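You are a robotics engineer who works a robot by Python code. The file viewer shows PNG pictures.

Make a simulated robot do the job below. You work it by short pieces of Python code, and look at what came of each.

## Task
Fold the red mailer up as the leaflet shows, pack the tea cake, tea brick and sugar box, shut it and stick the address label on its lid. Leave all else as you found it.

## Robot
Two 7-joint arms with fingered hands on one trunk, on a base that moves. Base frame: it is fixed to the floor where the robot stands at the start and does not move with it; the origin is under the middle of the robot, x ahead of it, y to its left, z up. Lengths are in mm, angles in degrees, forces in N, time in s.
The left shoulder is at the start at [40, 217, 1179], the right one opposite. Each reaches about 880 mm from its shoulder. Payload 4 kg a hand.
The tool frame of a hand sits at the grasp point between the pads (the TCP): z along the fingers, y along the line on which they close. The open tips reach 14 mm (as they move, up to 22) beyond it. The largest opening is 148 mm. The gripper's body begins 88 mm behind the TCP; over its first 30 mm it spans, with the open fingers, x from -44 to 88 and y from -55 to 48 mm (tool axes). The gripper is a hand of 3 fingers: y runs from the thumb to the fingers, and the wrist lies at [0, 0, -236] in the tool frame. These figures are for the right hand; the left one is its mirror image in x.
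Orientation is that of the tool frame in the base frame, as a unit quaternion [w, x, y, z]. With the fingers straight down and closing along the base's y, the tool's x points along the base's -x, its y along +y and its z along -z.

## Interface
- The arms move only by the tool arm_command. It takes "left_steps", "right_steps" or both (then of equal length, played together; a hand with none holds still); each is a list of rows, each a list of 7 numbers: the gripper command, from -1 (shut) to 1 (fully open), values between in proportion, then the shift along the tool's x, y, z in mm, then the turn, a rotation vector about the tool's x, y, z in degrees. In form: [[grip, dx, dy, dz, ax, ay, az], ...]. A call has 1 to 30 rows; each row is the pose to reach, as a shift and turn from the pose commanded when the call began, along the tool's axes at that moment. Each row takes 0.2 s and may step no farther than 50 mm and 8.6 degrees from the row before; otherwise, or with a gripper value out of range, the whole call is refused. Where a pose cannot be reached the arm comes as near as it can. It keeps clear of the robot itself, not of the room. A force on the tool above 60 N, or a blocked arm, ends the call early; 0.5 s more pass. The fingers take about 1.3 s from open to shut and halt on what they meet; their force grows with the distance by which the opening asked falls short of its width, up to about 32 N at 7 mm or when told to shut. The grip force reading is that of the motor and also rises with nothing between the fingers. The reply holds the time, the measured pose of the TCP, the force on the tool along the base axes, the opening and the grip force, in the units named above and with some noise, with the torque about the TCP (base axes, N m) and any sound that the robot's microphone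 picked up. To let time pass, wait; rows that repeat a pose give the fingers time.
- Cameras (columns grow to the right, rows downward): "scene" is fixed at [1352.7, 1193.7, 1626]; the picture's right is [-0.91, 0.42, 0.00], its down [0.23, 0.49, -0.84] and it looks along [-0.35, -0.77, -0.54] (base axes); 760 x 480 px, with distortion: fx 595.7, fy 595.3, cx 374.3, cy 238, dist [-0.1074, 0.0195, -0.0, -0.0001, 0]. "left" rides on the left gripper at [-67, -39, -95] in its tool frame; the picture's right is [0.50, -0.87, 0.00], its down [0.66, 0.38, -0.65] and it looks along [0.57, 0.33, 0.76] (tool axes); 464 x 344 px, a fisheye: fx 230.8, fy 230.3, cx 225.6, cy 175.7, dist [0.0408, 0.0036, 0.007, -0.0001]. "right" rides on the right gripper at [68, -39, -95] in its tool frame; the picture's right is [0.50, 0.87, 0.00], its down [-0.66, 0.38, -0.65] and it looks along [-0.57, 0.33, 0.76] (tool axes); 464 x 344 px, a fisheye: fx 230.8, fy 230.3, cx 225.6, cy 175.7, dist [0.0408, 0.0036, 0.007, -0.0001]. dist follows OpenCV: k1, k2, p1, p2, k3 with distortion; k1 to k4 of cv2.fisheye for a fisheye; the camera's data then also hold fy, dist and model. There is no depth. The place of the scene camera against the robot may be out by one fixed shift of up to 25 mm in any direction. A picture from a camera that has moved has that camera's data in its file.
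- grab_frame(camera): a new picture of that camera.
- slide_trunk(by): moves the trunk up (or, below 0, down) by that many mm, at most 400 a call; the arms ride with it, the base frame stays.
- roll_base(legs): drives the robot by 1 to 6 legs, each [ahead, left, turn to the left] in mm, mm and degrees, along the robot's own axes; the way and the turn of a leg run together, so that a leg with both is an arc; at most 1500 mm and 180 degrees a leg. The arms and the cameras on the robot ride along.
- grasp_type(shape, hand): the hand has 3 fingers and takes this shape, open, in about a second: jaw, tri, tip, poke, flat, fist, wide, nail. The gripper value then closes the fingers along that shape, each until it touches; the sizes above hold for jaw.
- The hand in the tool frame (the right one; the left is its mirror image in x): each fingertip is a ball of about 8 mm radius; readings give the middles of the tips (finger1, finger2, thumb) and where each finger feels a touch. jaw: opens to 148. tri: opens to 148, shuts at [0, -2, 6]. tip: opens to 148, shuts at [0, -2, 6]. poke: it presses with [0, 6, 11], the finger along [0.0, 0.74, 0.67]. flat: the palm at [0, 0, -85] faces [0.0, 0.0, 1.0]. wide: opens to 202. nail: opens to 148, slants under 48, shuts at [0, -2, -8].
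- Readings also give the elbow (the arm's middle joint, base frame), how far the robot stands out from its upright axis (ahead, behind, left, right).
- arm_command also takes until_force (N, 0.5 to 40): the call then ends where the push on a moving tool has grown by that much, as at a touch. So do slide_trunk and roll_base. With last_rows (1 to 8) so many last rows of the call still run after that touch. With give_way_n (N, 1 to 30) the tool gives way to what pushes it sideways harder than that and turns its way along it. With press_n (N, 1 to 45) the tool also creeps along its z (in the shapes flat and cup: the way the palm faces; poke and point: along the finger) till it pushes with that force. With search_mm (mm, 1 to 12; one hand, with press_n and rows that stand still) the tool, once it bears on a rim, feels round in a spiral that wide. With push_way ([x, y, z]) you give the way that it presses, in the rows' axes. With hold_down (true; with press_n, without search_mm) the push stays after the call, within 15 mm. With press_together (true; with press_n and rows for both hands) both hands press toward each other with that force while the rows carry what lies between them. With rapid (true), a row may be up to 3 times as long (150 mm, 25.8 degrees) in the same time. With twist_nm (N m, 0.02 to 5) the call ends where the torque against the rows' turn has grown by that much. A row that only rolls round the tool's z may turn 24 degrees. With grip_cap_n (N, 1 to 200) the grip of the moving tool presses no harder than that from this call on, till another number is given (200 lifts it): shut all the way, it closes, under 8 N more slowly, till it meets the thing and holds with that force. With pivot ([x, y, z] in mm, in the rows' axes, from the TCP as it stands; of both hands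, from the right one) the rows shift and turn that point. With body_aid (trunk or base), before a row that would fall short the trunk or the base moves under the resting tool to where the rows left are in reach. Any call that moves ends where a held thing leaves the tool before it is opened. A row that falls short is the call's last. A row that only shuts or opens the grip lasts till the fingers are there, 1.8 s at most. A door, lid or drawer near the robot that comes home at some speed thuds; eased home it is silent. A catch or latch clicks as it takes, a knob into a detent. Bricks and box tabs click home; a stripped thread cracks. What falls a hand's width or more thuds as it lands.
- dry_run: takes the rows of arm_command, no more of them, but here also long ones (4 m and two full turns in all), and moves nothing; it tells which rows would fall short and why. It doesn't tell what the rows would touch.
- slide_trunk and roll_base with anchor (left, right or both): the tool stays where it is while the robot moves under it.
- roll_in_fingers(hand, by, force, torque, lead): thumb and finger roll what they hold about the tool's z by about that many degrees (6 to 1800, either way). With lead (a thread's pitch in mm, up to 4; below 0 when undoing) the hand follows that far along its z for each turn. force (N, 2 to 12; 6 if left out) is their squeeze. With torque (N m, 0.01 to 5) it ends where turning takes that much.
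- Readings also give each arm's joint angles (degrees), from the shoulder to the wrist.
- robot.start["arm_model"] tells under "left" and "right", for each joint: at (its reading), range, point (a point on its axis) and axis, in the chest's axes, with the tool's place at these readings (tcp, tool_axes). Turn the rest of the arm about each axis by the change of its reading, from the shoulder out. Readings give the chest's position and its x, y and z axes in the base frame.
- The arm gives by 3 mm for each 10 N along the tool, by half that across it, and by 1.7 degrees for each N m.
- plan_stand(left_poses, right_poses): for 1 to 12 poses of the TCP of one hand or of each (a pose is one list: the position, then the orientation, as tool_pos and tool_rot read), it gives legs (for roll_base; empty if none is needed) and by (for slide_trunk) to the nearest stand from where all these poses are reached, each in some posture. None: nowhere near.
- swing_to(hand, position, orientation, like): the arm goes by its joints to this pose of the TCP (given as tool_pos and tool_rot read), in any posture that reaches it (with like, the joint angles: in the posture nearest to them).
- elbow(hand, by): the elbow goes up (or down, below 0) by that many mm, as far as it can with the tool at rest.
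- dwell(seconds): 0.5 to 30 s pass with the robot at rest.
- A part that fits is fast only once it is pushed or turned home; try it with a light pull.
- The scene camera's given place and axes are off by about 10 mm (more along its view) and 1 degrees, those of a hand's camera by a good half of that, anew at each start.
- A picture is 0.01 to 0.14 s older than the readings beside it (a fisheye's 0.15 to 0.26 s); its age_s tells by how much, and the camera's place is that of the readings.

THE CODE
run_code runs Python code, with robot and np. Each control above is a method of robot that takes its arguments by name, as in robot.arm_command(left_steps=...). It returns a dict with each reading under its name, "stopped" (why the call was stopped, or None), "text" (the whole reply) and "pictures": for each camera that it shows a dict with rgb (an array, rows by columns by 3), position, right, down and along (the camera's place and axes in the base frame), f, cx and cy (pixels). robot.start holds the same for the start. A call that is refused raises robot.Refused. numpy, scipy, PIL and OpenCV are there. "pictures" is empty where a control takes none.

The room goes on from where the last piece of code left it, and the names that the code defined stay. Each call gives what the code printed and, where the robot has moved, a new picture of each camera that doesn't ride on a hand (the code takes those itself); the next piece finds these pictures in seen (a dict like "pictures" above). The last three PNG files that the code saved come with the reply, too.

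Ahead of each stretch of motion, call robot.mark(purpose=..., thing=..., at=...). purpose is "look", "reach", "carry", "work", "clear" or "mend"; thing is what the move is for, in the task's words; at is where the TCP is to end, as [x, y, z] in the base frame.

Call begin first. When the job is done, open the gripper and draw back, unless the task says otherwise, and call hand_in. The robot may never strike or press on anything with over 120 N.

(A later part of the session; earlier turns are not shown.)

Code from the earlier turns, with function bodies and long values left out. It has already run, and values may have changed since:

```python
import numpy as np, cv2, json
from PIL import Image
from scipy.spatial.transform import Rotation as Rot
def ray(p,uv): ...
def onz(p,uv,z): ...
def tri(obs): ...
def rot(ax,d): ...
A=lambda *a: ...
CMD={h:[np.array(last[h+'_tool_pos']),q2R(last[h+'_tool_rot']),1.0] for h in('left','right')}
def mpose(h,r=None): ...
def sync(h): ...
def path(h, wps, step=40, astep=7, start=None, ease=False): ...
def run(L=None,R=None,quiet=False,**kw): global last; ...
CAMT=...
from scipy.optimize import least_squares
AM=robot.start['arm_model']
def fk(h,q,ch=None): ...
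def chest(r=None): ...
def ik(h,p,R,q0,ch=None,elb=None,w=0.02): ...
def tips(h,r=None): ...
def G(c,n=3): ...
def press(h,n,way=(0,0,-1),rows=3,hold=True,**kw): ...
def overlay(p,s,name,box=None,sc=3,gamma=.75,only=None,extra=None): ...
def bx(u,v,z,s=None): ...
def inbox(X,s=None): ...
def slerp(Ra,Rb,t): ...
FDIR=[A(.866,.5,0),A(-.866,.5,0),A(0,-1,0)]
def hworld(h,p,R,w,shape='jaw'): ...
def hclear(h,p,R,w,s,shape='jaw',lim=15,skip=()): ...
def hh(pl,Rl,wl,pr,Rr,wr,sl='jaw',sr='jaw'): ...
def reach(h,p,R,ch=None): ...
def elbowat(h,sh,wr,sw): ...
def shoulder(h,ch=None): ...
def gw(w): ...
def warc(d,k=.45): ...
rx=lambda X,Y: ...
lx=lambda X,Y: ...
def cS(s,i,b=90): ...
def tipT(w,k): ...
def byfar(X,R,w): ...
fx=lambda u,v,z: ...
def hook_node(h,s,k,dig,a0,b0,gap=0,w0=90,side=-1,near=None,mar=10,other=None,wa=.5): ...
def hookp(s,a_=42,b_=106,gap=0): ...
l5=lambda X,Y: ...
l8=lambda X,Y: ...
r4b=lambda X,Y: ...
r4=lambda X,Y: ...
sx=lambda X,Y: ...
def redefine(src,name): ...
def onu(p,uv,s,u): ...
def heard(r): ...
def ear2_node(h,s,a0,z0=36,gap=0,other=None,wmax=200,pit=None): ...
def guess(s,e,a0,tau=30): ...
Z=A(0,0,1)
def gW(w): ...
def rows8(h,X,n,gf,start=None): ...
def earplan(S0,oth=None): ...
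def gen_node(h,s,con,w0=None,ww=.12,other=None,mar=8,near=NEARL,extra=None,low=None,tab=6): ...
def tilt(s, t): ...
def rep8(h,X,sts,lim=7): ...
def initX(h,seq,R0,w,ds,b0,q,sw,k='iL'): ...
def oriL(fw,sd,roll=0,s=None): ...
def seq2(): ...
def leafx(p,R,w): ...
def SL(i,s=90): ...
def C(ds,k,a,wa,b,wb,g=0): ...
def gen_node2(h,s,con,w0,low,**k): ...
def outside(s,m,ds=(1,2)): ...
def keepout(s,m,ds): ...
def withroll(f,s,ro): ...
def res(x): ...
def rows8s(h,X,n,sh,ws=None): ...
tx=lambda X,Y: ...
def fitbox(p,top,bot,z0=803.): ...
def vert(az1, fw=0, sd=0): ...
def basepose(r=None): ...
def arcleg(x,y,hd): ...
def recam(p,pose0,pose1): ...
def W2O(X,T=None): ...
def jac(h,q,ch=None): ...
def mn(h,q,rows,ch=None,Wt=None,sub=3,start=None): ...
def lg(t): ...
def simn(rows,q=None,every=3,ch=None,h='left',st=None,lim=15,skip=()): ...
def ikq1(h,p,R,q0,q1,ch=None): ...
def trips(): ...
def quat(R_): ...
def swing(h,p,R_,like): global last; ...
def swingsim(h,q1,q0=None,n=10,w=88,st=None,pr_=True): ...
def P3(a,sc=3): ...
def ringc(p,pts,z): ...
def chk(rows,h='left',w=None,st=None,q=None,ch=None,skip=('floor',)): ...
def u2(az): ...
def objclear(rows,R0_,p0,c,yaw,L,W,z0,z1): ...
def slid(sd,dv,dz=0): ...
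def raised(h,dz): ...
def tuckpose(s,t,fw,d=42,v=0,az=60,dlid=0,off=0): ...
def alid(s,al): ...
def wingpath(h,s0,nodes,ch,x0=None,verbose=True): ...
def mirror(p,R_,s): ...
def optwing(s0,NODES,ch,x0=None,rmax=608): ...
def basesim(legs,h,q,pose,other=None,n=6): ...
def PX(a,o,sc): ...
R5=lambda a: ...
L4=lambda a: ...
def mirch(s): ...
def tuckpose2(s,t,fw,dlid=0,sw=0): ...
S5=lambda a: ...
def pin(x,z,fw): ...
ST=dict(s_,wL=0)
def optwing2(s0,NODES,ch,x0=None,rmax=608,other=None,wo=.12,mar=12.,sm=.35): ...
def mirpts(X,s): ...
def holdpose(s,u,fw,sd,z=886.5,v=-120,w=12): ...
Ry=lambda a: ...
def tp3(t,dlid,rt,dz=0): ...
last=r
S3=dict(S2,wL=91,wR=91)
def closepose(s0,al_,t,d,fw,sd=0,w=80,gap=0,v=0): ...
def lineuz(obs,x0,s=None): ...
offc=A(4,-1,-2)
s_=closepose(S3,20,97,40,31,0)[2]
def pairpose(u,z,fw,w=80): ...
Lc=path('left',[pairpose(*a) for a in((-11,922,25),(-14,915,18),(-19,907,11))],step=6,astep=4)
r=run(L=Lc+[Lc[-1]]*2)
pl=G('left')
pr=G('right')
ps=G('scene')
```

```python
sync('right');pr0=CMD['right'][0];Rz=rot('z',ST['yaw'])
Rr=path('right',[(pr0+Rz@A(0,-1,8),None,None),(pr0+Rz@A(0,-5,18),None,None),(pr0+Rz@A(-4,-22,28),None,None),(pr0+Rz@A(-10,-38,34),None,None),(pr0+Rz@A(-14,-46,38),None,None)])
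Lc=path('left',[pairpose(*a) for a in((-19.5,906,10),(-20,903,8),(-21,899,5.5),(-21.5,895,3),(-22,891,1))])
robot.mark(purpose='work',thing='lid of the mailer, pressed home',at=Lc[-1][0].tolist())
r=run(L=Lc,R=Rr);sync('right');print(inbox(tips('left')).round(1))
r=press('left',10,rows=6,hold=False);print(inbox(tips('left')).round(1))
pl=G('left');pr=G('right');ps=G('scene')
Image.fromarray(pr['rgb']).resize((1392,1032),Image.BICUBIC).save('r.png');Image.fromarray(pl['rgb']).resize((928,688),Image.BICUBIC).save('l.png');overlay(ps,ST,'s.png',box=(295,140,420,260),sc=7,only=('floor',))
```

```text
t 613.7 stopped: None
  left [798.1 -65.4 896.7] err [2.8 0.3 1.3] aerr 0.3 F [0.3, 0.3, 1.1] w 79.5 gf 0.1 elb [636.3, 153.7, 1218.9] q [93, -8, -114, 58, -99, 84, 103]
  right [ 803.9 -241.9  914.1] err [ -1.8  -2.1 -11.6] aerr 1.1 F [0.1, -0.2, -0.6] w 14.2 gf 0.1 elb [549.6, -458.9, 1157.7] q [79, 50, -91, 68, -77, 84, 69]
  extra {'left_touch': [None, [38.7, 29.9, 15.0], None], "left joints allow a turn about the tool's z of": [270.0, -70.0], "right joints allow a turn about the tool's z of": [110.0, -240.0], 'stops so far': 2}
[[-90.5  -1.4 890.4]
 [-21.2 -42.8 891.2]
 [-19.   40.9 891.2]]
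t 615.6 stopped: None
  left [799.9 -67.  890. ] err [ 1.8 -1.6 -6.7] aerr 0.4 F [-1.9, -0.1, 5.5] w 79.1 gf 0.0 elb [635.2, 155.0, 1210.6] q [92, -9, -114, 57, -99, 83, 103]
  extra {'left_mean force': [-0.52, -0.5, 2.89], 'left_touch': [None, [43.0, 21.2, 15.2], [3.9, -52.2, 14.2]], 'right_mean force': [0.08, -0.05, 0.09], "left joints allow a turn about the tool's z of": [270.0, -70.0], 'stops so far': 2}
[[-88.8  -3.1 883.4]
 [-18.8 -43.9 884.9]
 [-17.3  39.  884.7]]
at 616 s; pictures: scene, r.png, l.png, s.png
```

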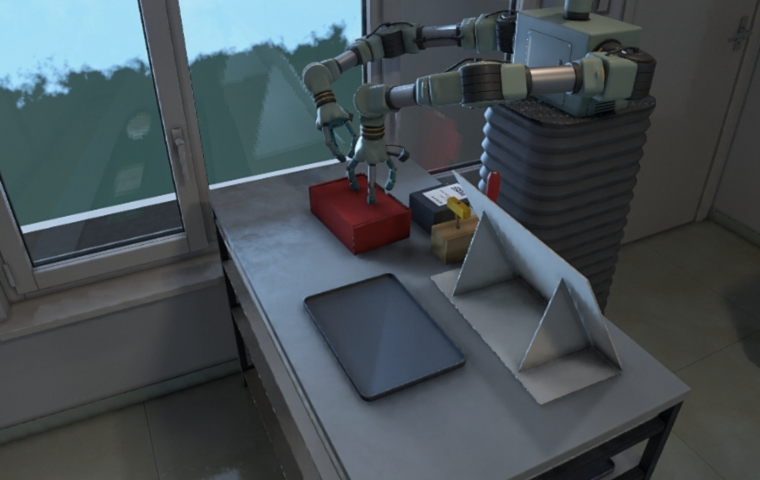

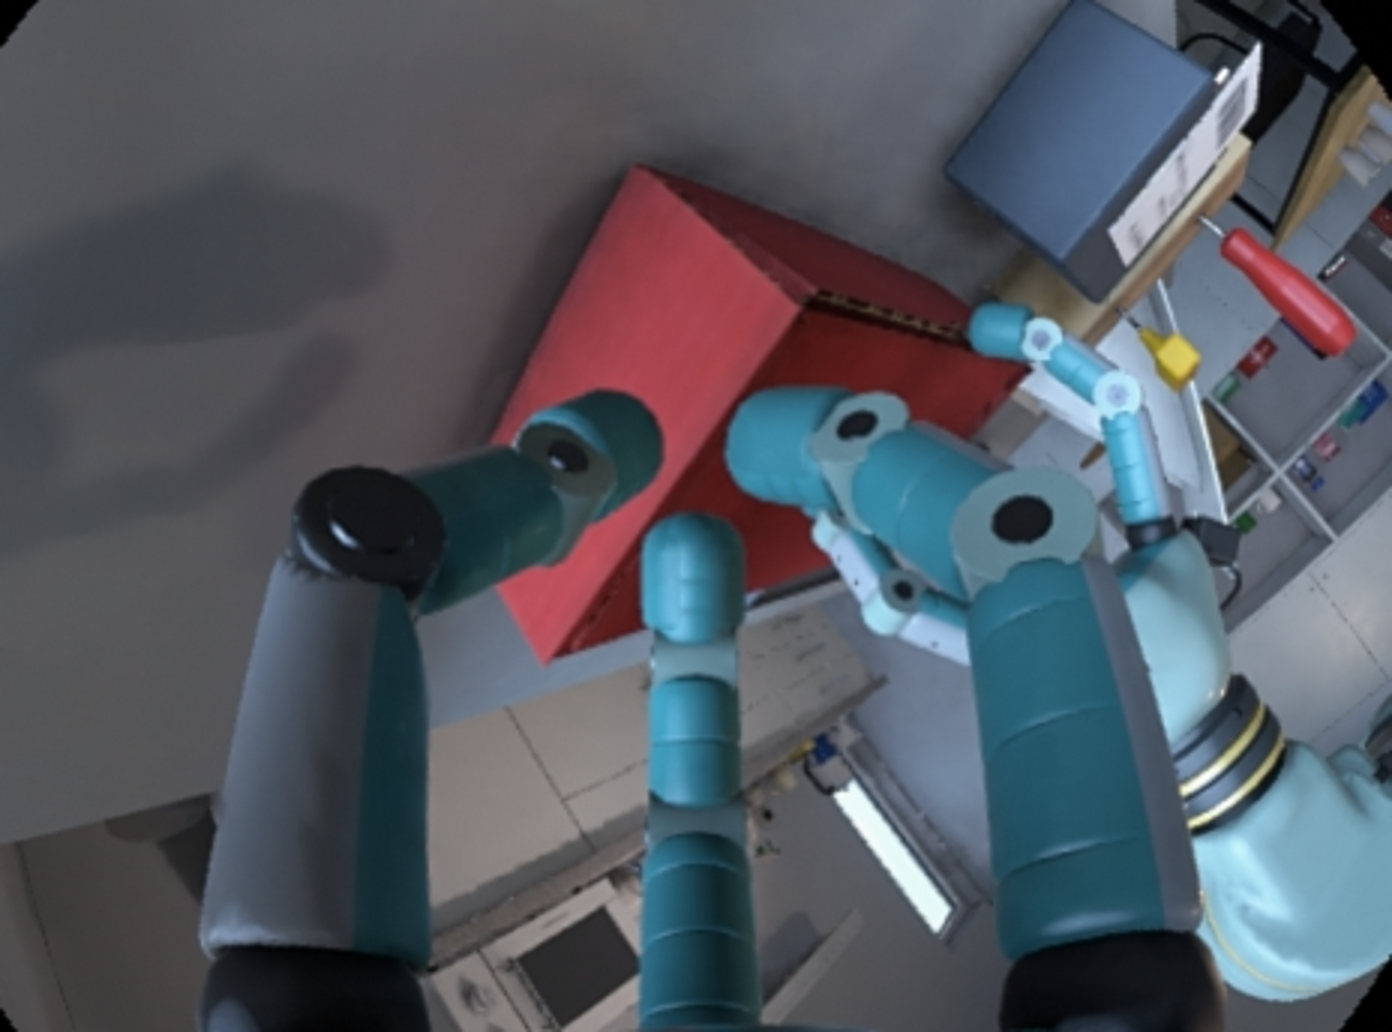

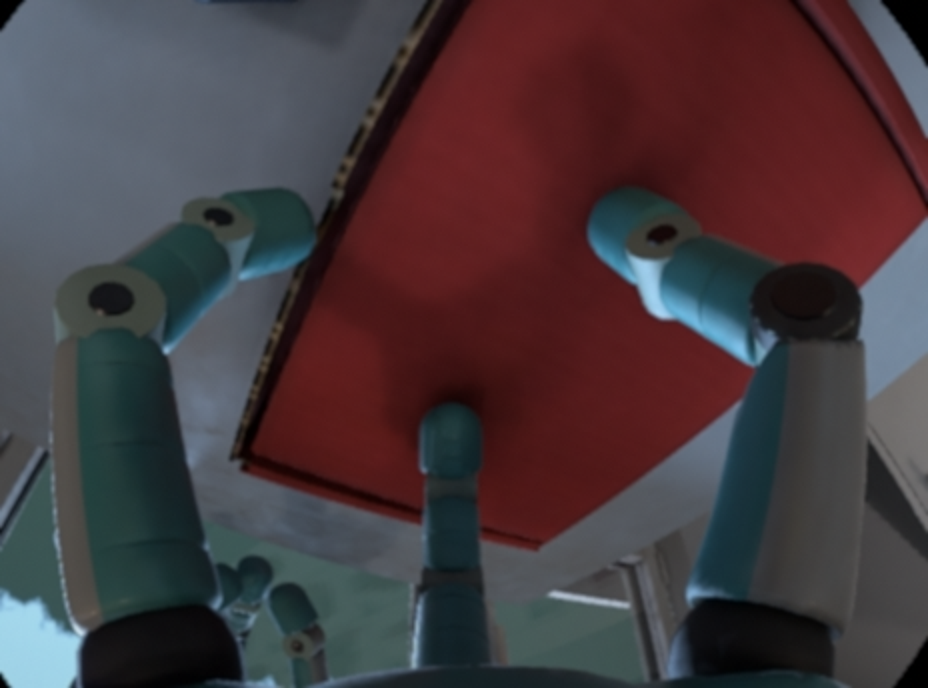

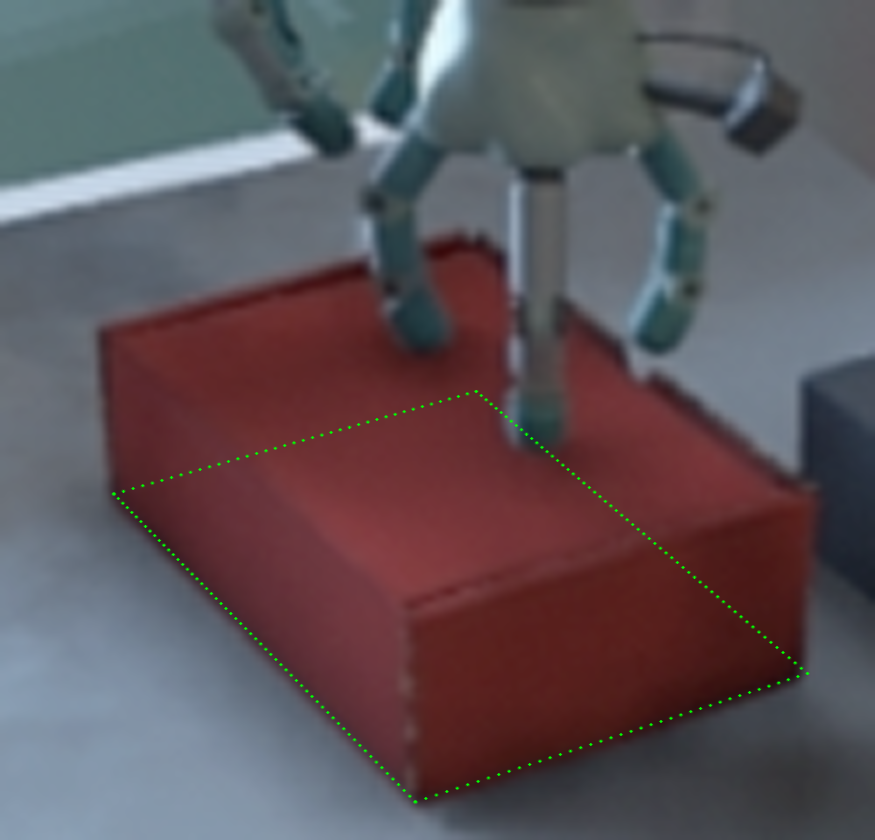

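```python
def camat(p,h,t): return recam(p,mpose(h),mpose(h,lg(t)))
ra=camat(pr,'right',551.0);la=camat(pl,'left',551.0);rd=camat(pr,'right',563.7);re_=camat(pr,'right',573.7)
LB={}
LB['FR']=tri([(ra,R5((1050,828))),(la,P3((630,738))),(pr,P3((1108,228))),(re_,P3((1140,190)))])
LB['FL']=tri([(ra,R5((968,920))),(la,P3((512,741))),(pr,P3((1127,266))),(re_,P3((1152,240)))])
LB['NL']=tri([(ra,R5((1187,1000))),(la,P3((543,865))),(pr,P3((1256,108))),(rd,P3((1310,722)))])
LB['NR']=tri([(la,P3((632,862))),(pr,P3((1260,42))),(rd,P3((1386,689)))])
for k,v in LB.items(): print(k,v[0].round(1),np.round(v[1],1).tolist())
print('disp top FR',tri([(ra,R5((1015,770))),(pr,P3((1062,265))),(re_,P3((1088,222)))]))
print('disp top FL',tri([(ra,R5((903,915))),(pr,P3((1098,302))),(la,P3((481,708)))]))
print('disp top NR',tri([(pr,P3((1212,68))),(rd,P3((1368,665))),(re_,P3((1258,12)))]))
print('disp bot FR',onz(pr,P3((946,175)),800),'bot NR',onz(pr,P3((1080,0)),800))
c=pr['rgb'][0:110,350:440];Image.fromarray((255*(c/255.)**.7).astype(np.uint8)).resize((900,1100),Image.BICUBIC).save('r.png')
c=ps['rgb'][165:245,400:510];Image.fromarray((255*(c/255.)**.7).astype(np.uint8)).resize((1100,800),Image.BICUBIC).save('s.png')
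print(last['stands out'],basepose())
```

```text
FR [678.7 -16.2 874. ] [[0.6, -0.5], [-0.4, 0.3], [0.4, 1.2], [-0.7, -0.4]]
FL [671.9  62.1 873.9] [[0.2, 0.6], [0.2, 0.1], [-0.5, 0.6], [-0.5, -0.6]]
NL [556.8  49.  874.7] [[0.8, 0.3], [-0.0, -0.4], [0.3, 0.7], [-0.4, -0.6]]
NR [559.6 -18.7 871.2] [[0.2, 0.2], [0.4, -0.2], [-0.6, -0.3]]
disp top FR (array([706.5, -33.5, 872.7]), [array([0.2, 0.1]), array([ 0.3, -0.4]), array([-0.7,  0.7])])
disp top FL (array([695.1,  82.2, 870.2]), [array([0.2, 0.6]), array([-0.7,  0. ]), array([ 0.2, -0. ])])
disp top NR (array([594.2, -33.2, 868.5]), [array([0.9, 1.8]), array([-0.2, -0.2]), array([-0.6, -2.2])])
disp bot FR [[707.  -27.9 800. ]] bot NR [[599.9 -37.5 800. ]]
[620.0, 276.0, 277.0, 541.0] (array([ 241. ,    6.6, 1208.6]), np.float64(1.5930494198834155))
at 616 s; pictures: r.png, s.png
```

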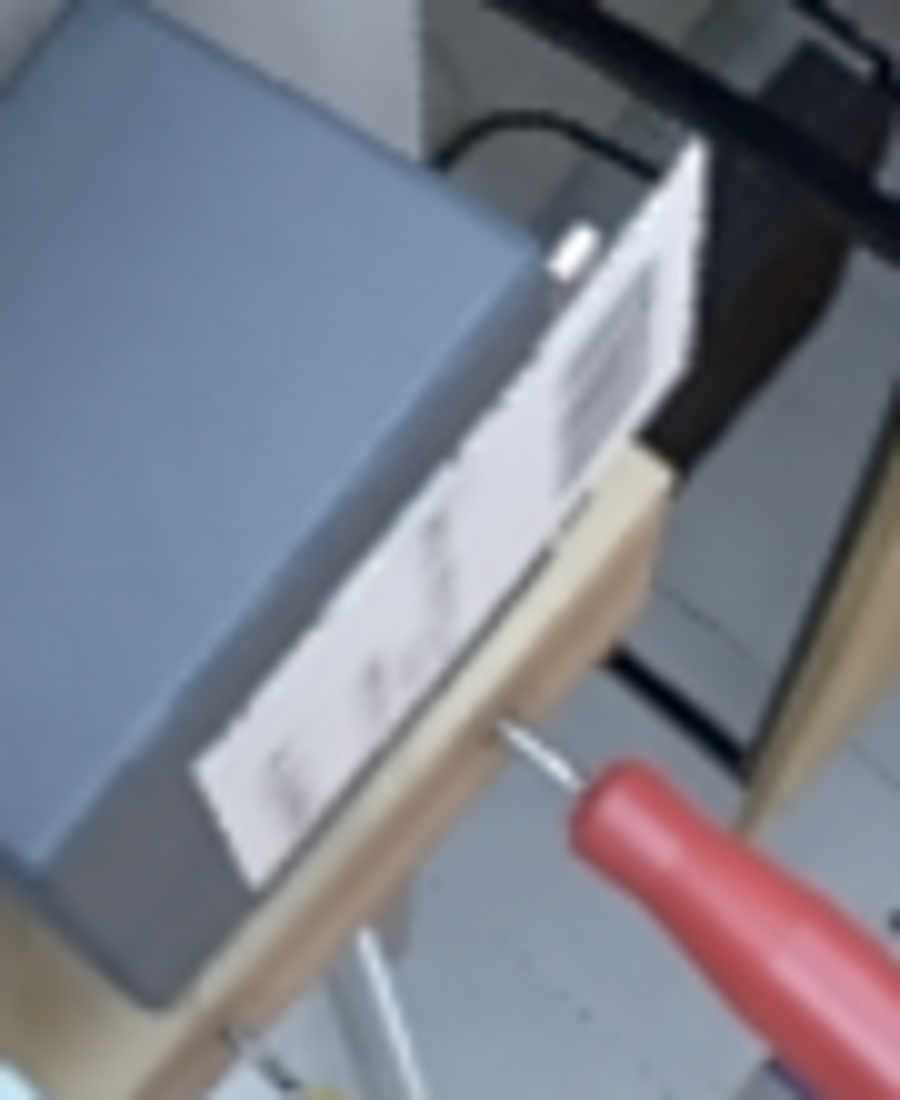

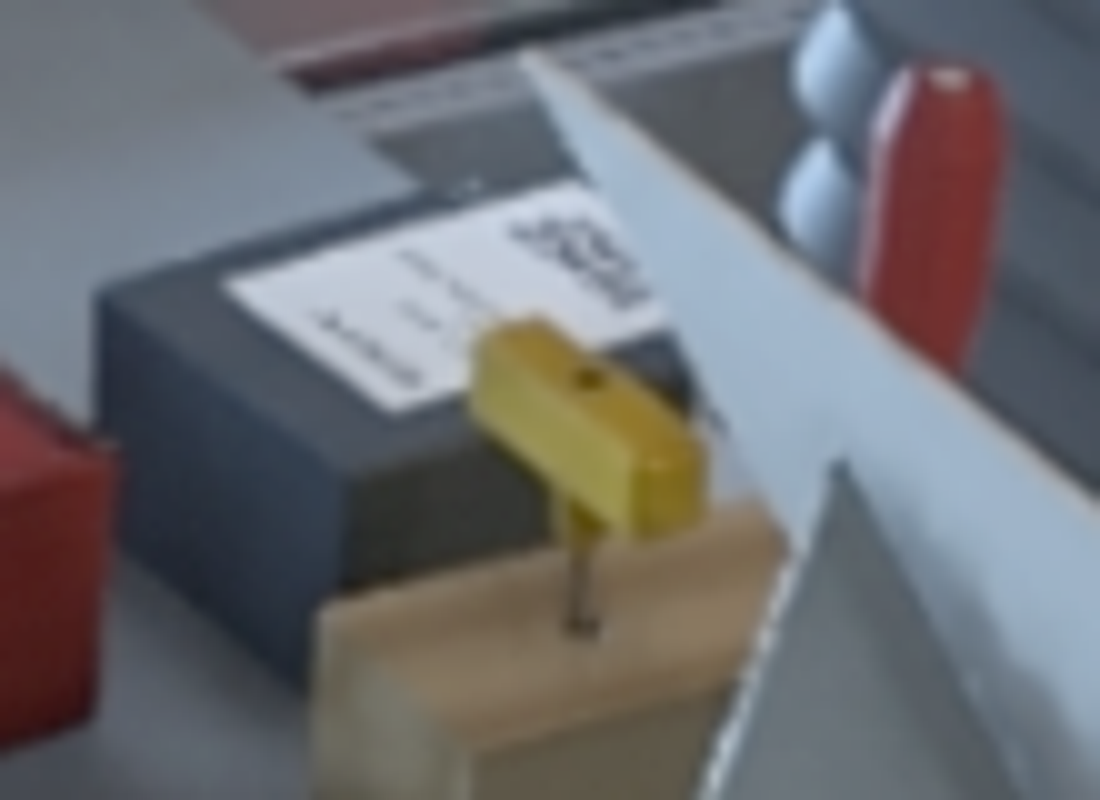

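```python
LY=5.5;LC=A(617.6,17.3,873.8)   # label centre, yaw
def labR(psi,pitch=0,roll=0):
    # right hand horizontal, pointing at azimuth psi, camera up (lone finger below)
    z=u2(psi);c=CAMT['right'][0][:2]/np.linalg.norm(CAMT['right'][0][:2]);side=np.cross(Z,z)
    # tool vector c -> +Z ; tool (-c_y,c_x) -> z x Z
    M=np.stack([A(c[0],c[1],0),A(-c[1],c[0],0),A(0,0,1)],1);Wd=np.stack([Z,np.cross(z,Z),z],1)
    return Rot.from_rotvec(side*np.radians(pitch)).as_matrix()@Rot.from_rotvec(z*np.radians(roll)).as_matrix()@Wd@M.T
def allik(h,p,R_,ch=None,n=40,seed=0):
    rg=np.array(AM[h]['range']);rs=np.random.RandomState(seed);out=[]
    for i in range(n):
        q,err,pts=ik(h,p,R_,rg[:,0]+10+rs.rand(7)*(rg[:,1]-rg[:,0]-20),ch,w=1e-3)
        if err<1: out.append((q,pts))
    return out
pinch=LC-u2(LY)*(57.5-13)
for psi in(60,75,90):
    R_=labR(psi);p=pinch-R_@A(0,0,4);print('psi',psi,p.round(),'wrist',(p-236*R_[:,2]).round(),[(R_@FDIR[k]).round(1).tolist() for k in range(3)])
    seen_=set()
    for q,pts in allik('right',p,R_,n=25):
        key=(np.sign(q[5]),int(pts[3][2]//60),np.sign(q[6]))
        if key not in seen_ and pts[3][1]<-250: seen_.add(key);print('   ',q.round().astype(int).tolist(),pts[3].round())
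print(AM['right']['range'],last['right_joint angles'])
```

```text
psi 60 [571.  10. 874.] wrist [ 453. -195.  874.] [[0.7, -0.4, 0.5], [0.0, -0.0, -1.0], [-0.8, 0.4, 0.5]]
    [-11, 33, -37, 122, -84, 14, -145] [ 259. -394.  894.]
    [-2, 40, -51, 122, 9, 3, 132] [ 303. -427.  914.]
    [21, 47, -83, 122, -86, -27, -112] [ 396. -455.  958.]
    [-6, 38, -46, 122, -61, 6, -161] [ 286. -416.  906.]
    [64, 32, -144, 122, -57, -82, -92] [ 569. -381. 1046.]
    [-14, 29, -32, 122, 101, -21, 46] [ 241. -376.  886.]
    [37, 47, -104, 122, -77, -43, -108] [ 453. -450.  986.]
psi 75 [572.   9. 874.] wrist [ 511. -219.  874.] [[0.8, -0.2, 0.5], [0.0, -0.0, -1.0], [-0.8, 0.2, 0.5]]
    [-3, 35, -35, 115, -75, 36, -158] [ 302. -402.  897.]
    [25, 49, -78, 115, 18, 18, 127] [ 413. -461.  972.]
    [5, 41, -49, 115, -55, 25, -169] [ 338. -432.  922.]
    [35, 49, -92, 115, -127, -24, -65] [ 446. -462.  994.]
    [70, 35, -144, 115, -79, -65, -78] [ 576. -397. 1079.]
    [-6, 31, -30, 115, 120, -42, 46] [ 286. -383.  886.]
psi 90 [573.   9. 874.] wrist [ 573. -227.  874.] [[0.9, -0.0, 0.5], [0.0, -0.0, -1.0], [-0.9, 0.0, 0.5]]
    [8, 35, -39, 106, -72, 55, -167] [ 359. -403.  905.]
    [53, 46, -109, 106, -143, -38, -33] [ 510. -445. 1036.]
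    [44, 47, -96, 106, -161, -35, -20] [ 482. -451. 1012.]
    [-3, 13, -9, 106, -107, 91, -166] [ 301. -286.  851.]
    [74, 34, -144, 106, -102, -60, -55] [ 590. -388. 1101.]
    [4, 31, -32, 106, 134, -62, 49] [ 343. -384.  891.]
    [7, 35, -38, 106, 137, -56, 44] [ 355. -399.  902.]
[[-66.0, 170.0], [-23.0, 147.0], [-147.0, 147.0], [2.0, 144.0], [-164.0, 164.0], [-164.0, 164.0], [-172.0, 172.0]] [78.7, 49.4, -91.2, 68.0, -76.9, 84.7, 69.0]
at 616 s; pictures: none, as the robot has not moved
```

```python
q0=np.array(last['right_joint angles']);pR,RR=mpose('right')
for roll in(120,-120):
  for psi in(60,75,90):
    R_=labR(psi,0,roll);p=pinch-R_@A(0,0,4);cam=p+R_@CAMT['right'][0]
    if cam[0]>p[0]-30: continue
    pre=p-u2(LY)*10-u2(psi)*70
    rows=path('right',[(A(700,-220,930),slerp(RR,R_,.45),gw(40)),(pre+A(20,-30,15),slerp(RR,R_,.9),gw(40)),(pre,R_,None),(p,R_,None)],step=30,astep=6)
    o=mn('right',q0,rows);print(roll,psi,'cam',cam.round(),[(R_@FDIR[k]).round(1).tolist() for k in range(3)])
    for i in(len(rows)//3,2*len(rows)//3,len(rows)-1): print('   ',o[i][0].round().astype(int).tolist(),o[i][1][3].round())
# trunk front from the left picture at 551 s and the scene
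print([onz(la,P3(a),1050).round().tolist() for a in((500,835),(740,850),(775,950))])
```

```text
-120 60 cam [465. -39. 835.] [[-0.8, 0.4, 0.5], [0.7, -0.4, 0.5], [0.0, -0.0, -1.0]]
    [44, 73, -74, 112, -39, 34, 72] [ 396. -548. 1119.]
    [-10, 57, -42, 128, -16, 11, 38] [ 281. -505.  992.]
    [-3, 40, -50, 122, -17, 3, 37] [ 299. -424.  912.]
-120 75 cam [482. -65. 835.] [[-0.8, 0.2, 0.5], [0.8, -0.2, 0.5], [0.0, -0.0, -1.0]]
    [53, 69, -78, 100, -47, 54, 69] [ 427. -537. 1120.]
    [15, 63, -62, 118, -18, 28, 40] [ 359. -520. 1028.]
    [15, 47, -65, 115, -17, 18, 40] [ 380. -453.  950.]
-120 90 cam [505. -86. 835.] [[-0.9, 0.0, 0.5], [0.9, -0.0, 0.5], [0.0, -0.0, -1.0]]
    [52, 65, -78, 97, -46, 62, 62] [ 443. -525. 1103.]
    [29, 58, -72, 106, -29, 48, 43] [ 411. -499. 1020.]
    [30, 46, -74, 106, -28, 36, 47] [ 437. -449.  974.]
[[[755.0, 26.0, 1050.0]], [[751.0, -69.0, 1050.0]], [[685.0, -90.0, 1050.0]]]
at 616 s; pictures: none, as the robot has not moved
```

```python
SC=dict(S3,t=84,lid=93,b=88.5,wL=92,wR=90)
DC=A(648,21,836)
def dispclear(h,p,R_,w):
    X,rad,tag=hworld(h,p,R_,w);Y=np.abs((X-DC)@rot('z',5.5))-A(55,59,36);d=np.linalg.norm(np.maximum(Y,0),axis=1)-rad;i=d.argmin()
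    Y2=np.abs((X-A(591,15.5,870.5))@rot('z',5.5))-A(4,52,1.5);d2=np.linalg.norm(np.maximum(Y2,0),axis=1)-rad
    on=X[:,0]>528-rad*.7;return int(d[i]),str(tag[i]),'plate',int(d2.min()),'table',int((X[on,2]-rad[on]).min()-800),'xmin',int((X[:,0]-rad)[X[:,1]>-215].min())
def labclear(h,p,R_,w,c=None,Rl=None):
    c=LC if c is None else c;Rl=rot('z',LY) if Rl is None else Rl
    X,rad,tag=hworld(h,p,R_,w);Y=np.abs((X-c)@Rl)-A(57.5,39,.3);d=np.linalg.norm(np.maximum(Y,0),axis=1)-rad;i=d.argmin();return round(d[i],1),str(tag[i])
pinch=LC-u2(LY)*(57.5-14)
Rk=labR(85,12,-120);pk=pinch-Rk@(A(0,0,3.5)+2.8*FDIR[2])
for w in(4,24,30,36): print(w,dispclear('right',pk,Rk,w),labclear('right',pk,Rk,w))
pre=pk-u2(85)*66+A(-2,0,2)
Ra=path('right',[(A(775,-190,950),slerp(RR,Rk,.08),gw(18)),(A(725,-135,955),slerp(RR,Rk,.3),gw(24)),(A(645,-100,930),slerp(RR,Rk,.62),gw(30)),(pre+A(12,-10,16),slerp(RR,Rk,.92),None),(pre,Rk,None)],step=30,astep=6)
wc,q=chk(Ra,'right',st=SC);o=mn('right',q0,Ra);print([int(pts[3][1]) for q_,pts in o]);print([dispclear('right',p,R_,30)[0:6:5] for p,R_,g in Ra[::2]])
chk(path('right',[(pk,None,None)],start=Ra[-1]),'right',q=q,st=SC)
pW=bx(60,55,975);RW=rot('z',ST['yaw'])@vert(180,22,10)
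Lu=path('left',[(CMD['left'][0]+A(0,0,10),None,None),(CMD['left'][0]+A(4,6,32),None,None),(pW,RW,gw(60),6)],step=30);chk(Lu,st=SC)
print([hh(*(Lu[min(i,len(Lu)-1)][:2]),70,*Ra[i][:2],25)[0] for i in range(len(Ra))])
```

```text
4 (5, 'tip1', 'plate', 1, 'table', 36, 'xmin', 474) (np.float64(-1.2), 'tip0')
24 (5, 'tip1', 'plate', 5, 'table', 28, 'xmin', 474) (np.float64(3.7), 'tip1')
30 (7, 'tip1', 'plate', 7, 'table', 26, 'xmin', 474) (np.float64(5.2), 'tip1')
36 (8, 'tip1', 'plate', 8, 'table', 24, 'xmin', 474) (np.float64(6.7), 'tip1')
14 rows {'win': (-24, 10), 'jl': (23, 12)} end q [26, 59, -68, 118, -46, 27, 72] [ 400. -504. 1021.]
[-463, -468, -472, -479, -485, -490, -498, -505, -510, -515, -516, -515, -512, -504]
[(193, 98), (165, 121), (132, 124), (106, 117), (80, 102), (47, 77), (22, 46)]
2 rows {'disp': (3, 1), 'win': (6, 0), 'jl': (25, 0)} end q [36, 50, -80, 119, -52, 15, 86] [ 450. -467. 1004.]
8 rows {'f': (11, 0), 'lid': (10, 0), 't': (18, 0), 'jl': (13, 0), 'reach': (32, 0)} end q [99, 6, -112, 71, -111, 67, 116] [ 639.  245. 1259.]
[80, 73, 77, 91, 92, 95, 115, 140, 151, 163, 177, 194, 214, 227]
at 616 s; pictures: none, as the robot has not moved
```

```python
Rk=labR(88,3,-120);pk=pinch-Rk@(A(0,0,3.5)+2.8*FDIR[2]);print([(dispclear('right',pk,Rk,w),labclear('right',pk,Rk,w)) for w in(6,32)])
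pre=pk-u2(88)*64+A(-2,0,1)
Ra=path('right',[(A(775,-185,950),slerp(RR,Rk,.05),gw(18)),(A(725,-125,955),slerp(RR,Rk,.28),gw(24)),(A(645,-90,930),slerp(RR,Rk,.6),gw(30)),(pre+A(12,-4,16),slerp(RR,Rk,.92),None),(pre,Rk,None)],step=30,astep=6)
for dz in(0,40,70):
    qq=raised('right',dz) if dz else q0
    o=mn('right',qq,Ra+path('right',[(pk,None,None)],start=Ra[-1]));print(dz,[int(pts[3][1]) for q_,pts in o],o[-1][0].round(),o[-1][1][3].round())
for sw in(25,35,45):
    qv,err,pts=ik('right',pre,Rk,A(50,45,-105,108,10,40,10),elb=elbowat('right',shoulder('right'),pre-236*Rk[:,2],sw));print(sw,qv.round(),round(err,1),pts[3].round())
    out=[]
    for t in np.linspace(0,1,9):
        p,R_,pt=fk('right',q0+(qv-q0)*t);c=hclear('right',p,R_,25,SC,lim=40);out.append((p.round().astype(int).tolist(),int(pt[3][1]),dispclear('right',p,R_,25)[0:6:5],min(c.values())[0] if c else 40))
    print('   ',out)
```

```text
[((5, 'tip1', 'plate', 2, 'table', 28, 'xmin', 480), (np.float64(-0.2), 'tip0')), ((8, 'tip1', 'plate', 8, 'table', 17, 'xmin', 480), (np.float64(6.4), 'tip1'))]
0 [-462, -466, -469, -476, -481, -485, -493, -499, -504, -507, -506, -502, -495, -486, -469, -451] [ 25.  47. -68. 110. -41.  32.  62.] [ 421. -451.  967.]
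40 [-454, -458, -461, -469, -475, -480, -489, -497, -503, -507, -508, -506, -501, -494, -477, -457] [ 36.  48. -83. 110. -18.  28.  43.] [ 453. -458.  995.]
70 [-441, -444, -446, -455, -462, -468, -479, -488, -496, -502, -505, -504, -501, -494, -477, -458] [ 42.  49. -91. 110.  -4.  28.  31.] [ 470. -458. 1010.]
25 [  55.   56. -110.  109.   11.   41.   11.] 0.0 [ 478. -489. 1066.]
Traceback (most recent call last):
  File "code354", line 11, in <module>
    p,R_,pt=fk('right',q0+(qv-q0)*t);c=hclear('right',p,R_,25,SC,lim=40);out.append((p.round().astype(int).tolist(),int(pt[3][1]),dispclear('right',p,R_,25)[0:6:5],min(c.values())[0] if c else 40))
                                                                                                                                  ~~~~~~~~~^^^^^^^^^^^^^^^^^
  File "code353", line 6, in dispclear
    on=X[:,0]>528-rad*.7;return int(d[i]),str(tag[i]),'plate',int(d2.min()),'table',int((X[on,2]-rad[on]).min()-800),'xmin',int((X[:,0]-rad)[X[:,1]>-215].min())
                                                                                                                                ~~~~~~~~~~~~~~~~~~~~~~~~~~~~~^^
ValueError: zero-size array to reduction operation minimum which has no identity
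at 616 s; pictures: none, as the robot has not moved
```

```python
import inspect
np.set_printoptions(precision=2,suppress=True)
print(FDIR)
ps=G('scene');Image.fromarray(ps['rgb']).resize((1520,960),Image.BICUBIC).save('s.png')
pr=G('right');Image.fromarray(pr['rgb']).resize((464*2,344*2),Image.BICUBIC).save('r.png')
pl=G('left');Image.fromarray(pl['rgb']).resize((464*2,344*2),Image.BICUBIC).save('l.png')
```

```text
        r=robot.arm_command(**args,**kw); last=r; heard(r)
        for h in ab: CMD[h]=list(ab[h][min(i+29,n-1)])
        if r['stopped']: break
    if not quiet or r['stopped']: show(r,tuple(ab))
    if r['stopped'] or 'press_n' in kw or 'give_way_n' in kw:
        for h in ab: sync(h)
    return r

[array([0.87, 0.5 , 0.  ]), array([-0.87,  0.5 ,  0.  ]), array([ 0., -1.,  0.])]
at 616 s; pictures: s.png, r.png, l.png
```

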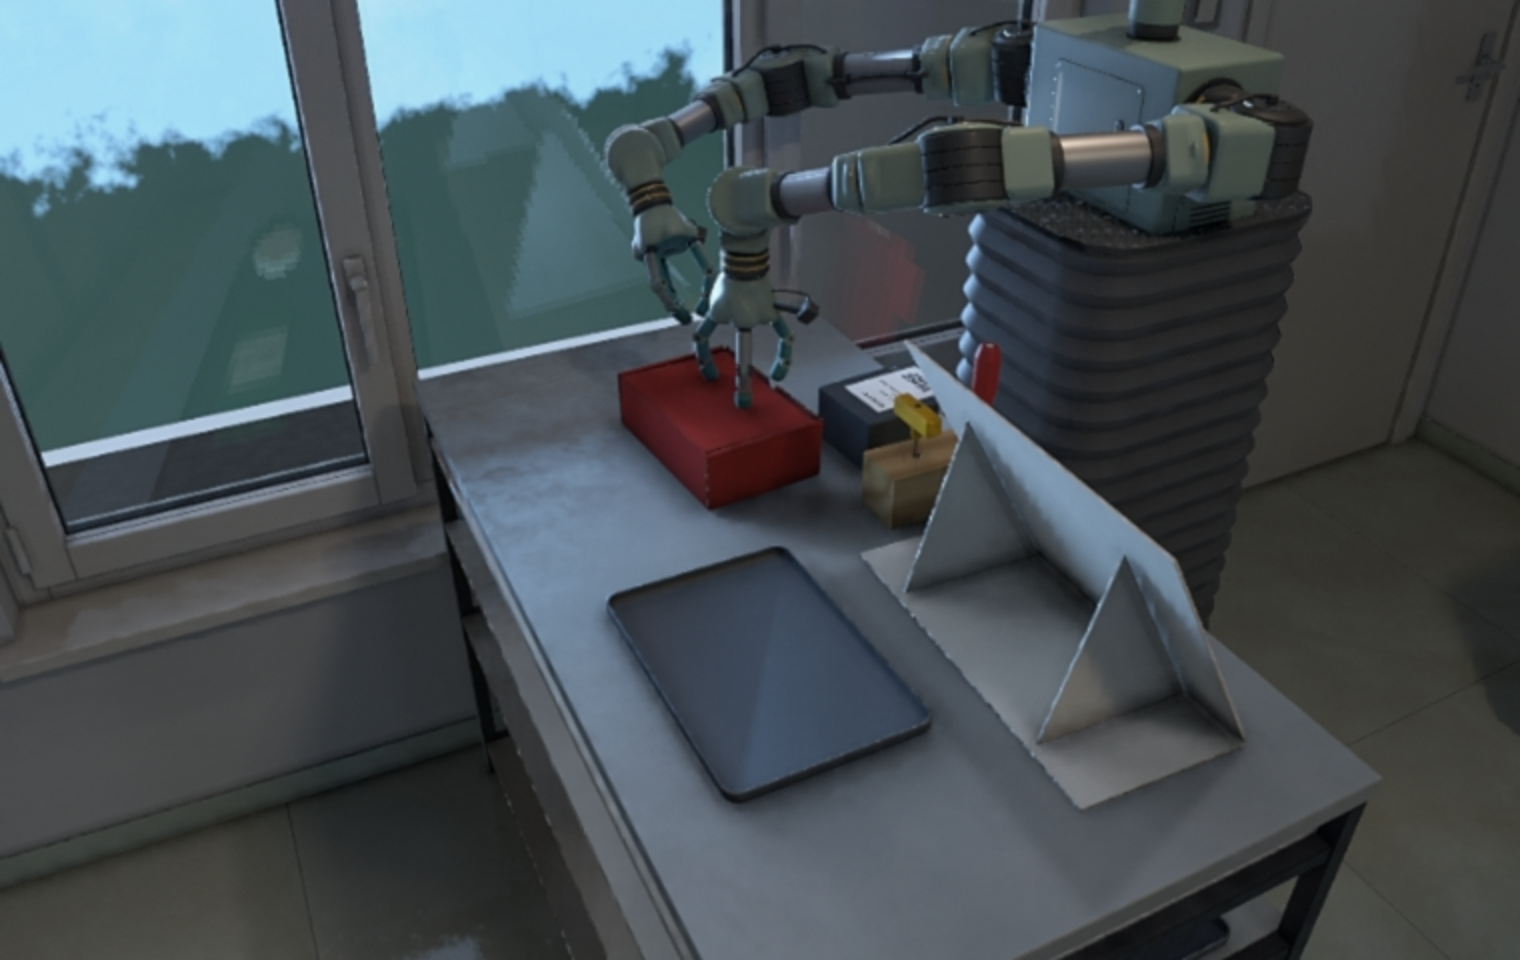

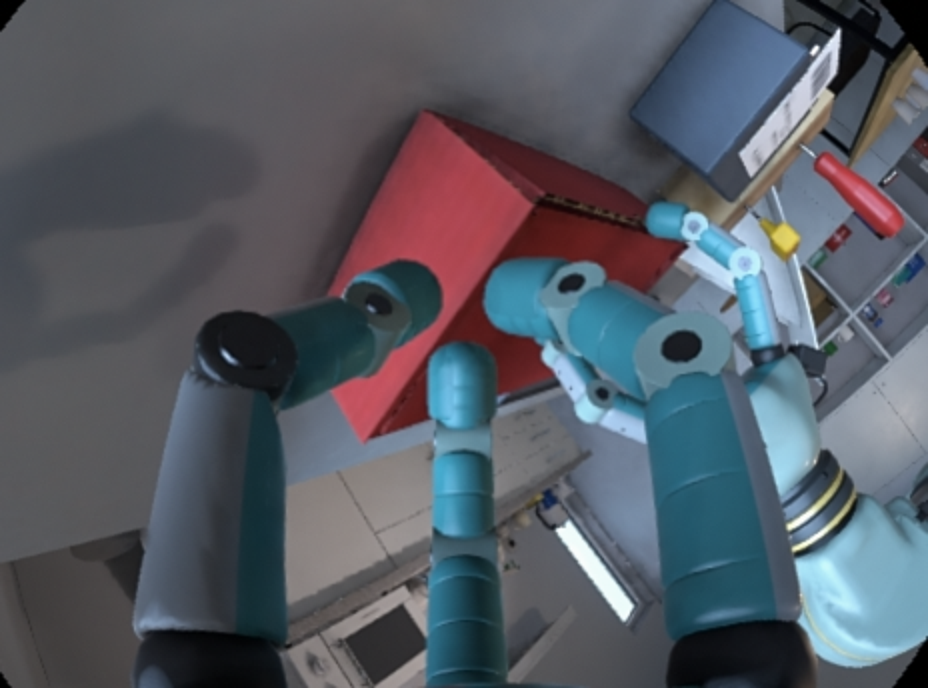

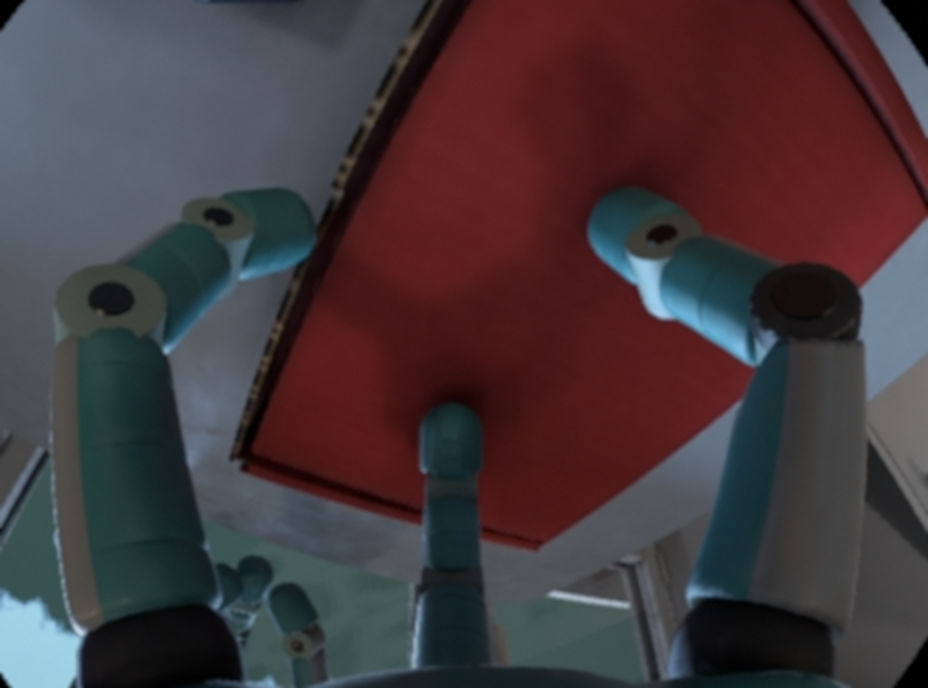

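```python
print(len(Lu),[ (r[0].round().tolist()) for r in Lu])
robot.mark(purpose='clear',thing='lid of the red mailer',at=Lu[-1][0].tolist())
p0,R0_,g0=CMD['left']
L1=path('left',[(p0+A(0,0,8),None,None),(p0+A(0,0,32),None,None,2)])
r=run(L=L1)
print(r['text'][-600:])
ps=G('scene');Image.fromarray(ps['rgb'][150:280,280:480]).resize((1200,780),Image.BICUBIC).save('s.png')
pr=G('right');Image.fromarray(pr['rgb']).resize((464*2,344*2),Image.BICUBIC).save('r.png')
pl=G('left');Image.fromarray(pl['rgb']).resize((464*2,344*2),Image.BICUBIC).save('l.png')
```

```text
8 [[800.0, -67.0, 900.0], [804.0, -61.0, 922.0], [819.0, -51.0, 931.0], [834.0, -40.0, 940.0], [850.0, -30.0, 948.0], [865.0, -20.0, 957.0], [880.0, -10.0, 966.0], [895.0, 1.0, 975.0]]
t 617.4 stopped: None
  left [799.  -64.8 920.5] err [-0.9  2.2 -1.5] aerr 0.6 F [-0.6, 0.4, -0.3] w 79.8 gf 0.1 elb [633.0, 159.3, 1232.7] q [96, -8, -113, 59, -98, 86, 102]
  extra {"left joints allow a turn about the tool's z of": [270.0, -70.0], 'stops so far': 2}
st_torque: [0.03, -0.06, 0.0]
right_width: 14.2
right_gripper_force: 0.2
right_shape: jaw
right_fingertips: [[13.8, 7.1, 6.4], [-14.0, 8.0, 6.3], [-0.1, -16.0, 7.1]]
right_joint angles: [78.7, 49.5, -91.2, 68.1, -76.9, 84.6, 69.0]
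right_elbow: [548.2, -458.6, 1158.2]
left joints allow a turn about the tool's z of: [270.0, -70.0]
trunk travel left (down, up): [-383.0, 123.0]
robot x, y, heading: [239.9, 10.7, 1.6]
stands out: [620.0, 276.0, 276.0, 541.0]
chest position: [249.3, 6.4, 1208.2]
chest axes: [[0.9996, 0.0277, -0.0052], [-0.0277, 0.9996, 0.0021], [0.0052, -0.002, 1.0]]
stops so far: 2
at 617 s; pictures: scene, s.png, r.png, l.png
```

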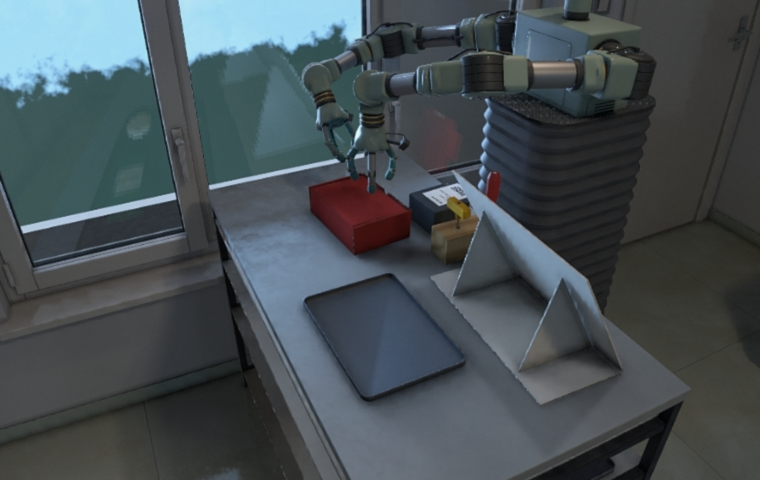

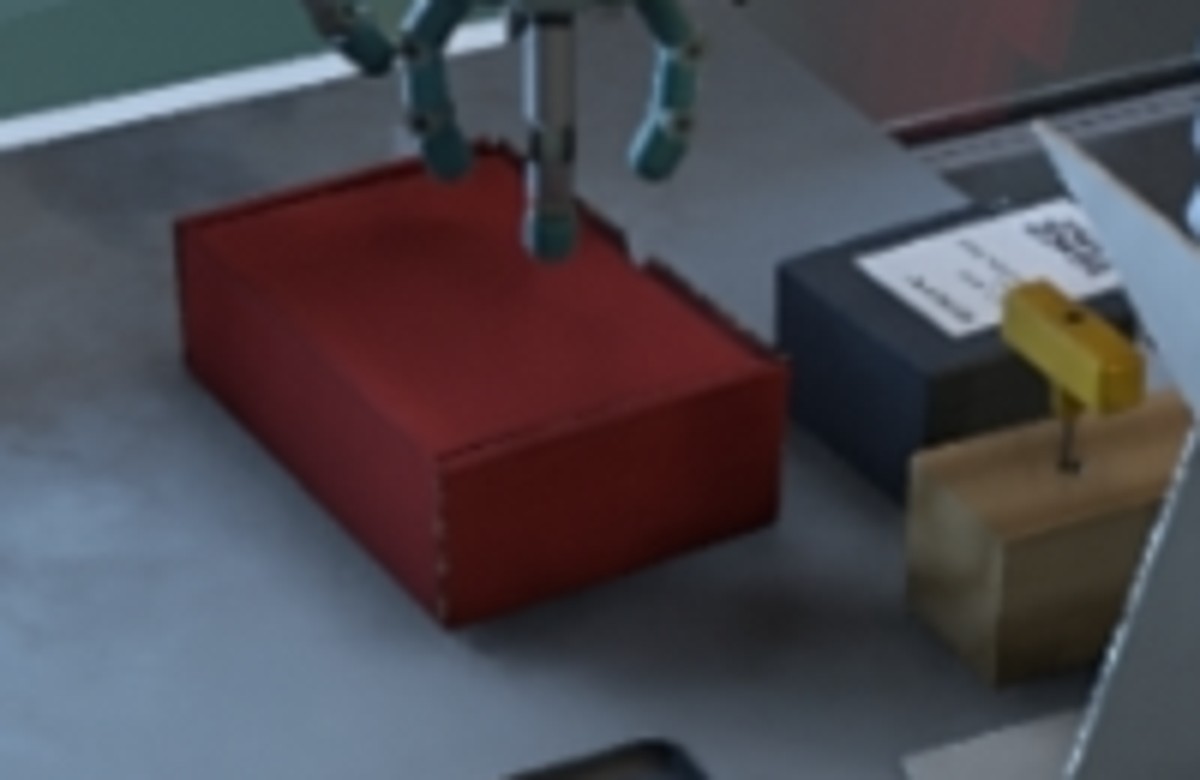

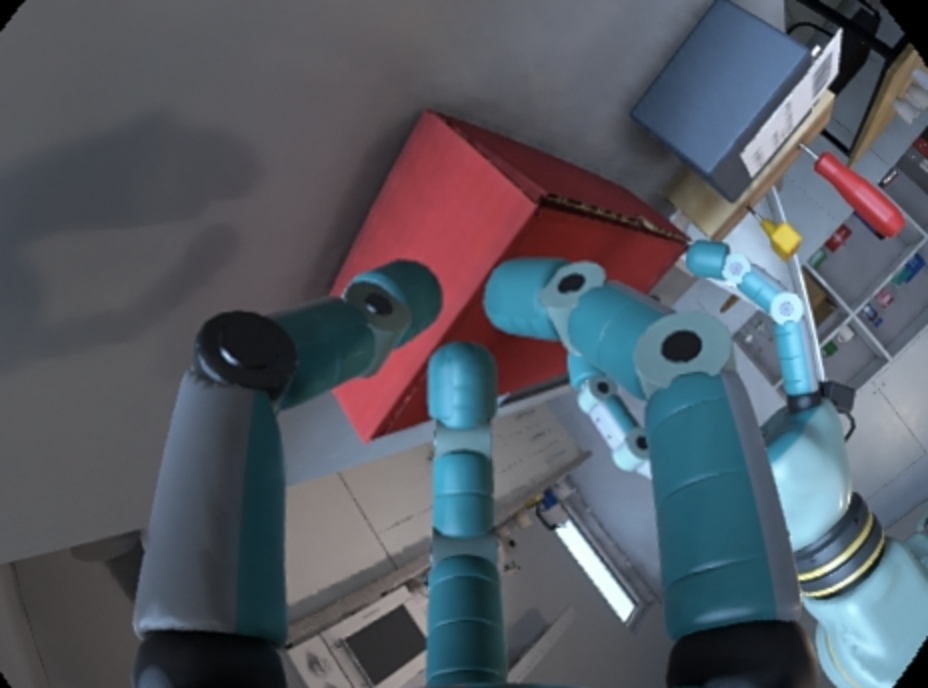

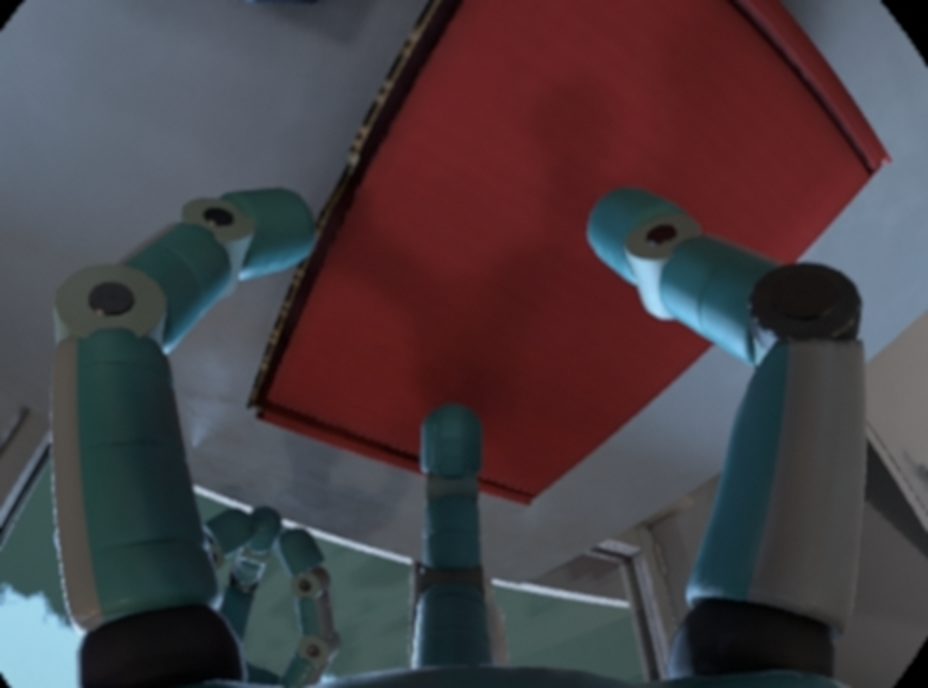

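```python
print(DC,LC,LY,ST,basepose(),chest()[0])
def pickpose(psi,roll,pitch=0,inset=14,side=0):
    Rk=labR(psi,pitch,roll)
    ups=[(Rk@f)[2] for f in FDIR];lone=int(np.argmax(np.abs(ups)))
    pin=LC-(57.5-inset)*u2(LY)+side*u2(LY+90)
    return pin-Rk@(A(0,0,3.5)+2.8*FDIR[lone]),Rk,lone
for psi in(5.5,25,45):
  for roll in(60,-60,0):
    p,Rk,lone=pickpose(psi,roll)
    cam=Rk@CAMT['right'][0]
    o=robot.plan_stand(right_poses=[list(p)+quat(Rk),list(p-35*u2(psi))+quat(Rk),list(p-20*u2(LY)+A(0,0,40))+quat(Rk)])
    print(psi,roll,p.round(),lone,cam.round(),dispclear('right',p,Rk,32),labclear('right',p,Rk,32),{k:o[k] for k in o if k in('legs','by')})
```

```text
[648.  21. 836.] [617.6  17.3 873.8] 5.5 {'x': 841.2, 'y': -60.2, 'yaw': 5.9, 'z': 802.2, 'f': 88.5, 'b': 86.49038377957902, 'lid': 7, 'wR': 91, 't': 40.327787520802175, 'ebR': 89, 'efR': 89, 'sR': 88.88584624430631, 'iR': 180.82113160502126, 'efL': 90, 'ebL': 90, 'sL': 90, 'pitch': 0, 'roll': 0, 'wL': 0, 'iL': 180} (array([ 242.3 ,    6.21, 1208.2 ]), np.float64(1.5873219632187052)) [ 249.3    6.4 1208.2]
5.5 60 [571.  13. 871.] 2 [-88. -77.  39.] (8, 'tip0', 'plate', 6, 'table', 34, 'xmin', 283) (np.float64(6.4), 'tip0') {'legs': [[-150.0, 0.0, 0.0]], 'by': -100.0}
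5.5 -60 [571.  13. 871.] 0 [-101.   58.   39.] (8, 'tip2', 'plate', 6, 'table', 34, 'xmin', 283) (np.float64(6.4), 'tip1') {'legs': [[-150.0, 0.0, 0.0]], 'by': -100.0}
5.5 0 [571.  13. 877.] 1 [-95.  -9.  78.] (8, 'tip1', 'plate', 11, 'table', 15, 'xmin', 283) (np.float64(6.4), 'tip2') {'legs': [[-150.0, 0.0, 0.0]], 'by': -100.0}
25 60 [571.  12. 871.] 2 [ -57. -102.   39.] (1, 'tip0', 'plate', 2, 'table', 35, 'xmin', 305) (np.float64(6.4), 'tip0') {'legs': [[-150.0, 0.0, 0.0]], 'by': 0.0}
25 -60 [571.  12. 871.] 0 [-115.   21.   39.] (1, 'tip1', 'plate', 2, 'table', 35, 'xmin', 305) (np.float64(6.4), 'tip1') {'legs': [[-150.0, 0.0, 0.0]], 'by': 0.0}
25 0 [571.  12. 877.] 1 [-86. -40.  78.] (8, 'tip1', 'plate', 9, 'table', 15, 'xmin', 305) (np.float64(6.4), 'tip2') {'legs': [[-75.0, 75.0, 0.0]], 'by': 0.0}
45 60 [572.  11. 871.] 2 [ -19. -115.   39.] (-4, 'tip0', 'plate', 1, 'table', 35, 'xmin', 352) (np.float64(6.4), 'tip0') {'legs': [[-75.0, 0.0, 0.0]], 'by': 0.0}
45 -60 [572.  11. 871.] 0 [-115.  -19.   39.] (-4, 'tip1', 'plate', 1, 'table', 35, 'xmin', 352) (np.float64(6.4), 'tip1') {'legs': [[-75.0, 0.0, 0.0]], 'by': 0.0}
45 0 [572.  11. 877.] 1 [-67. -67.  78.] (9, 'tip0', 'plate', 8, 'table', 15, 'xmin', 352) (np.float64(6.4), 'tip2') {'legs': [[-75.0, 0.0, 0.0]], 'by': 0.0}
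at 617 s; pictures: scene
```

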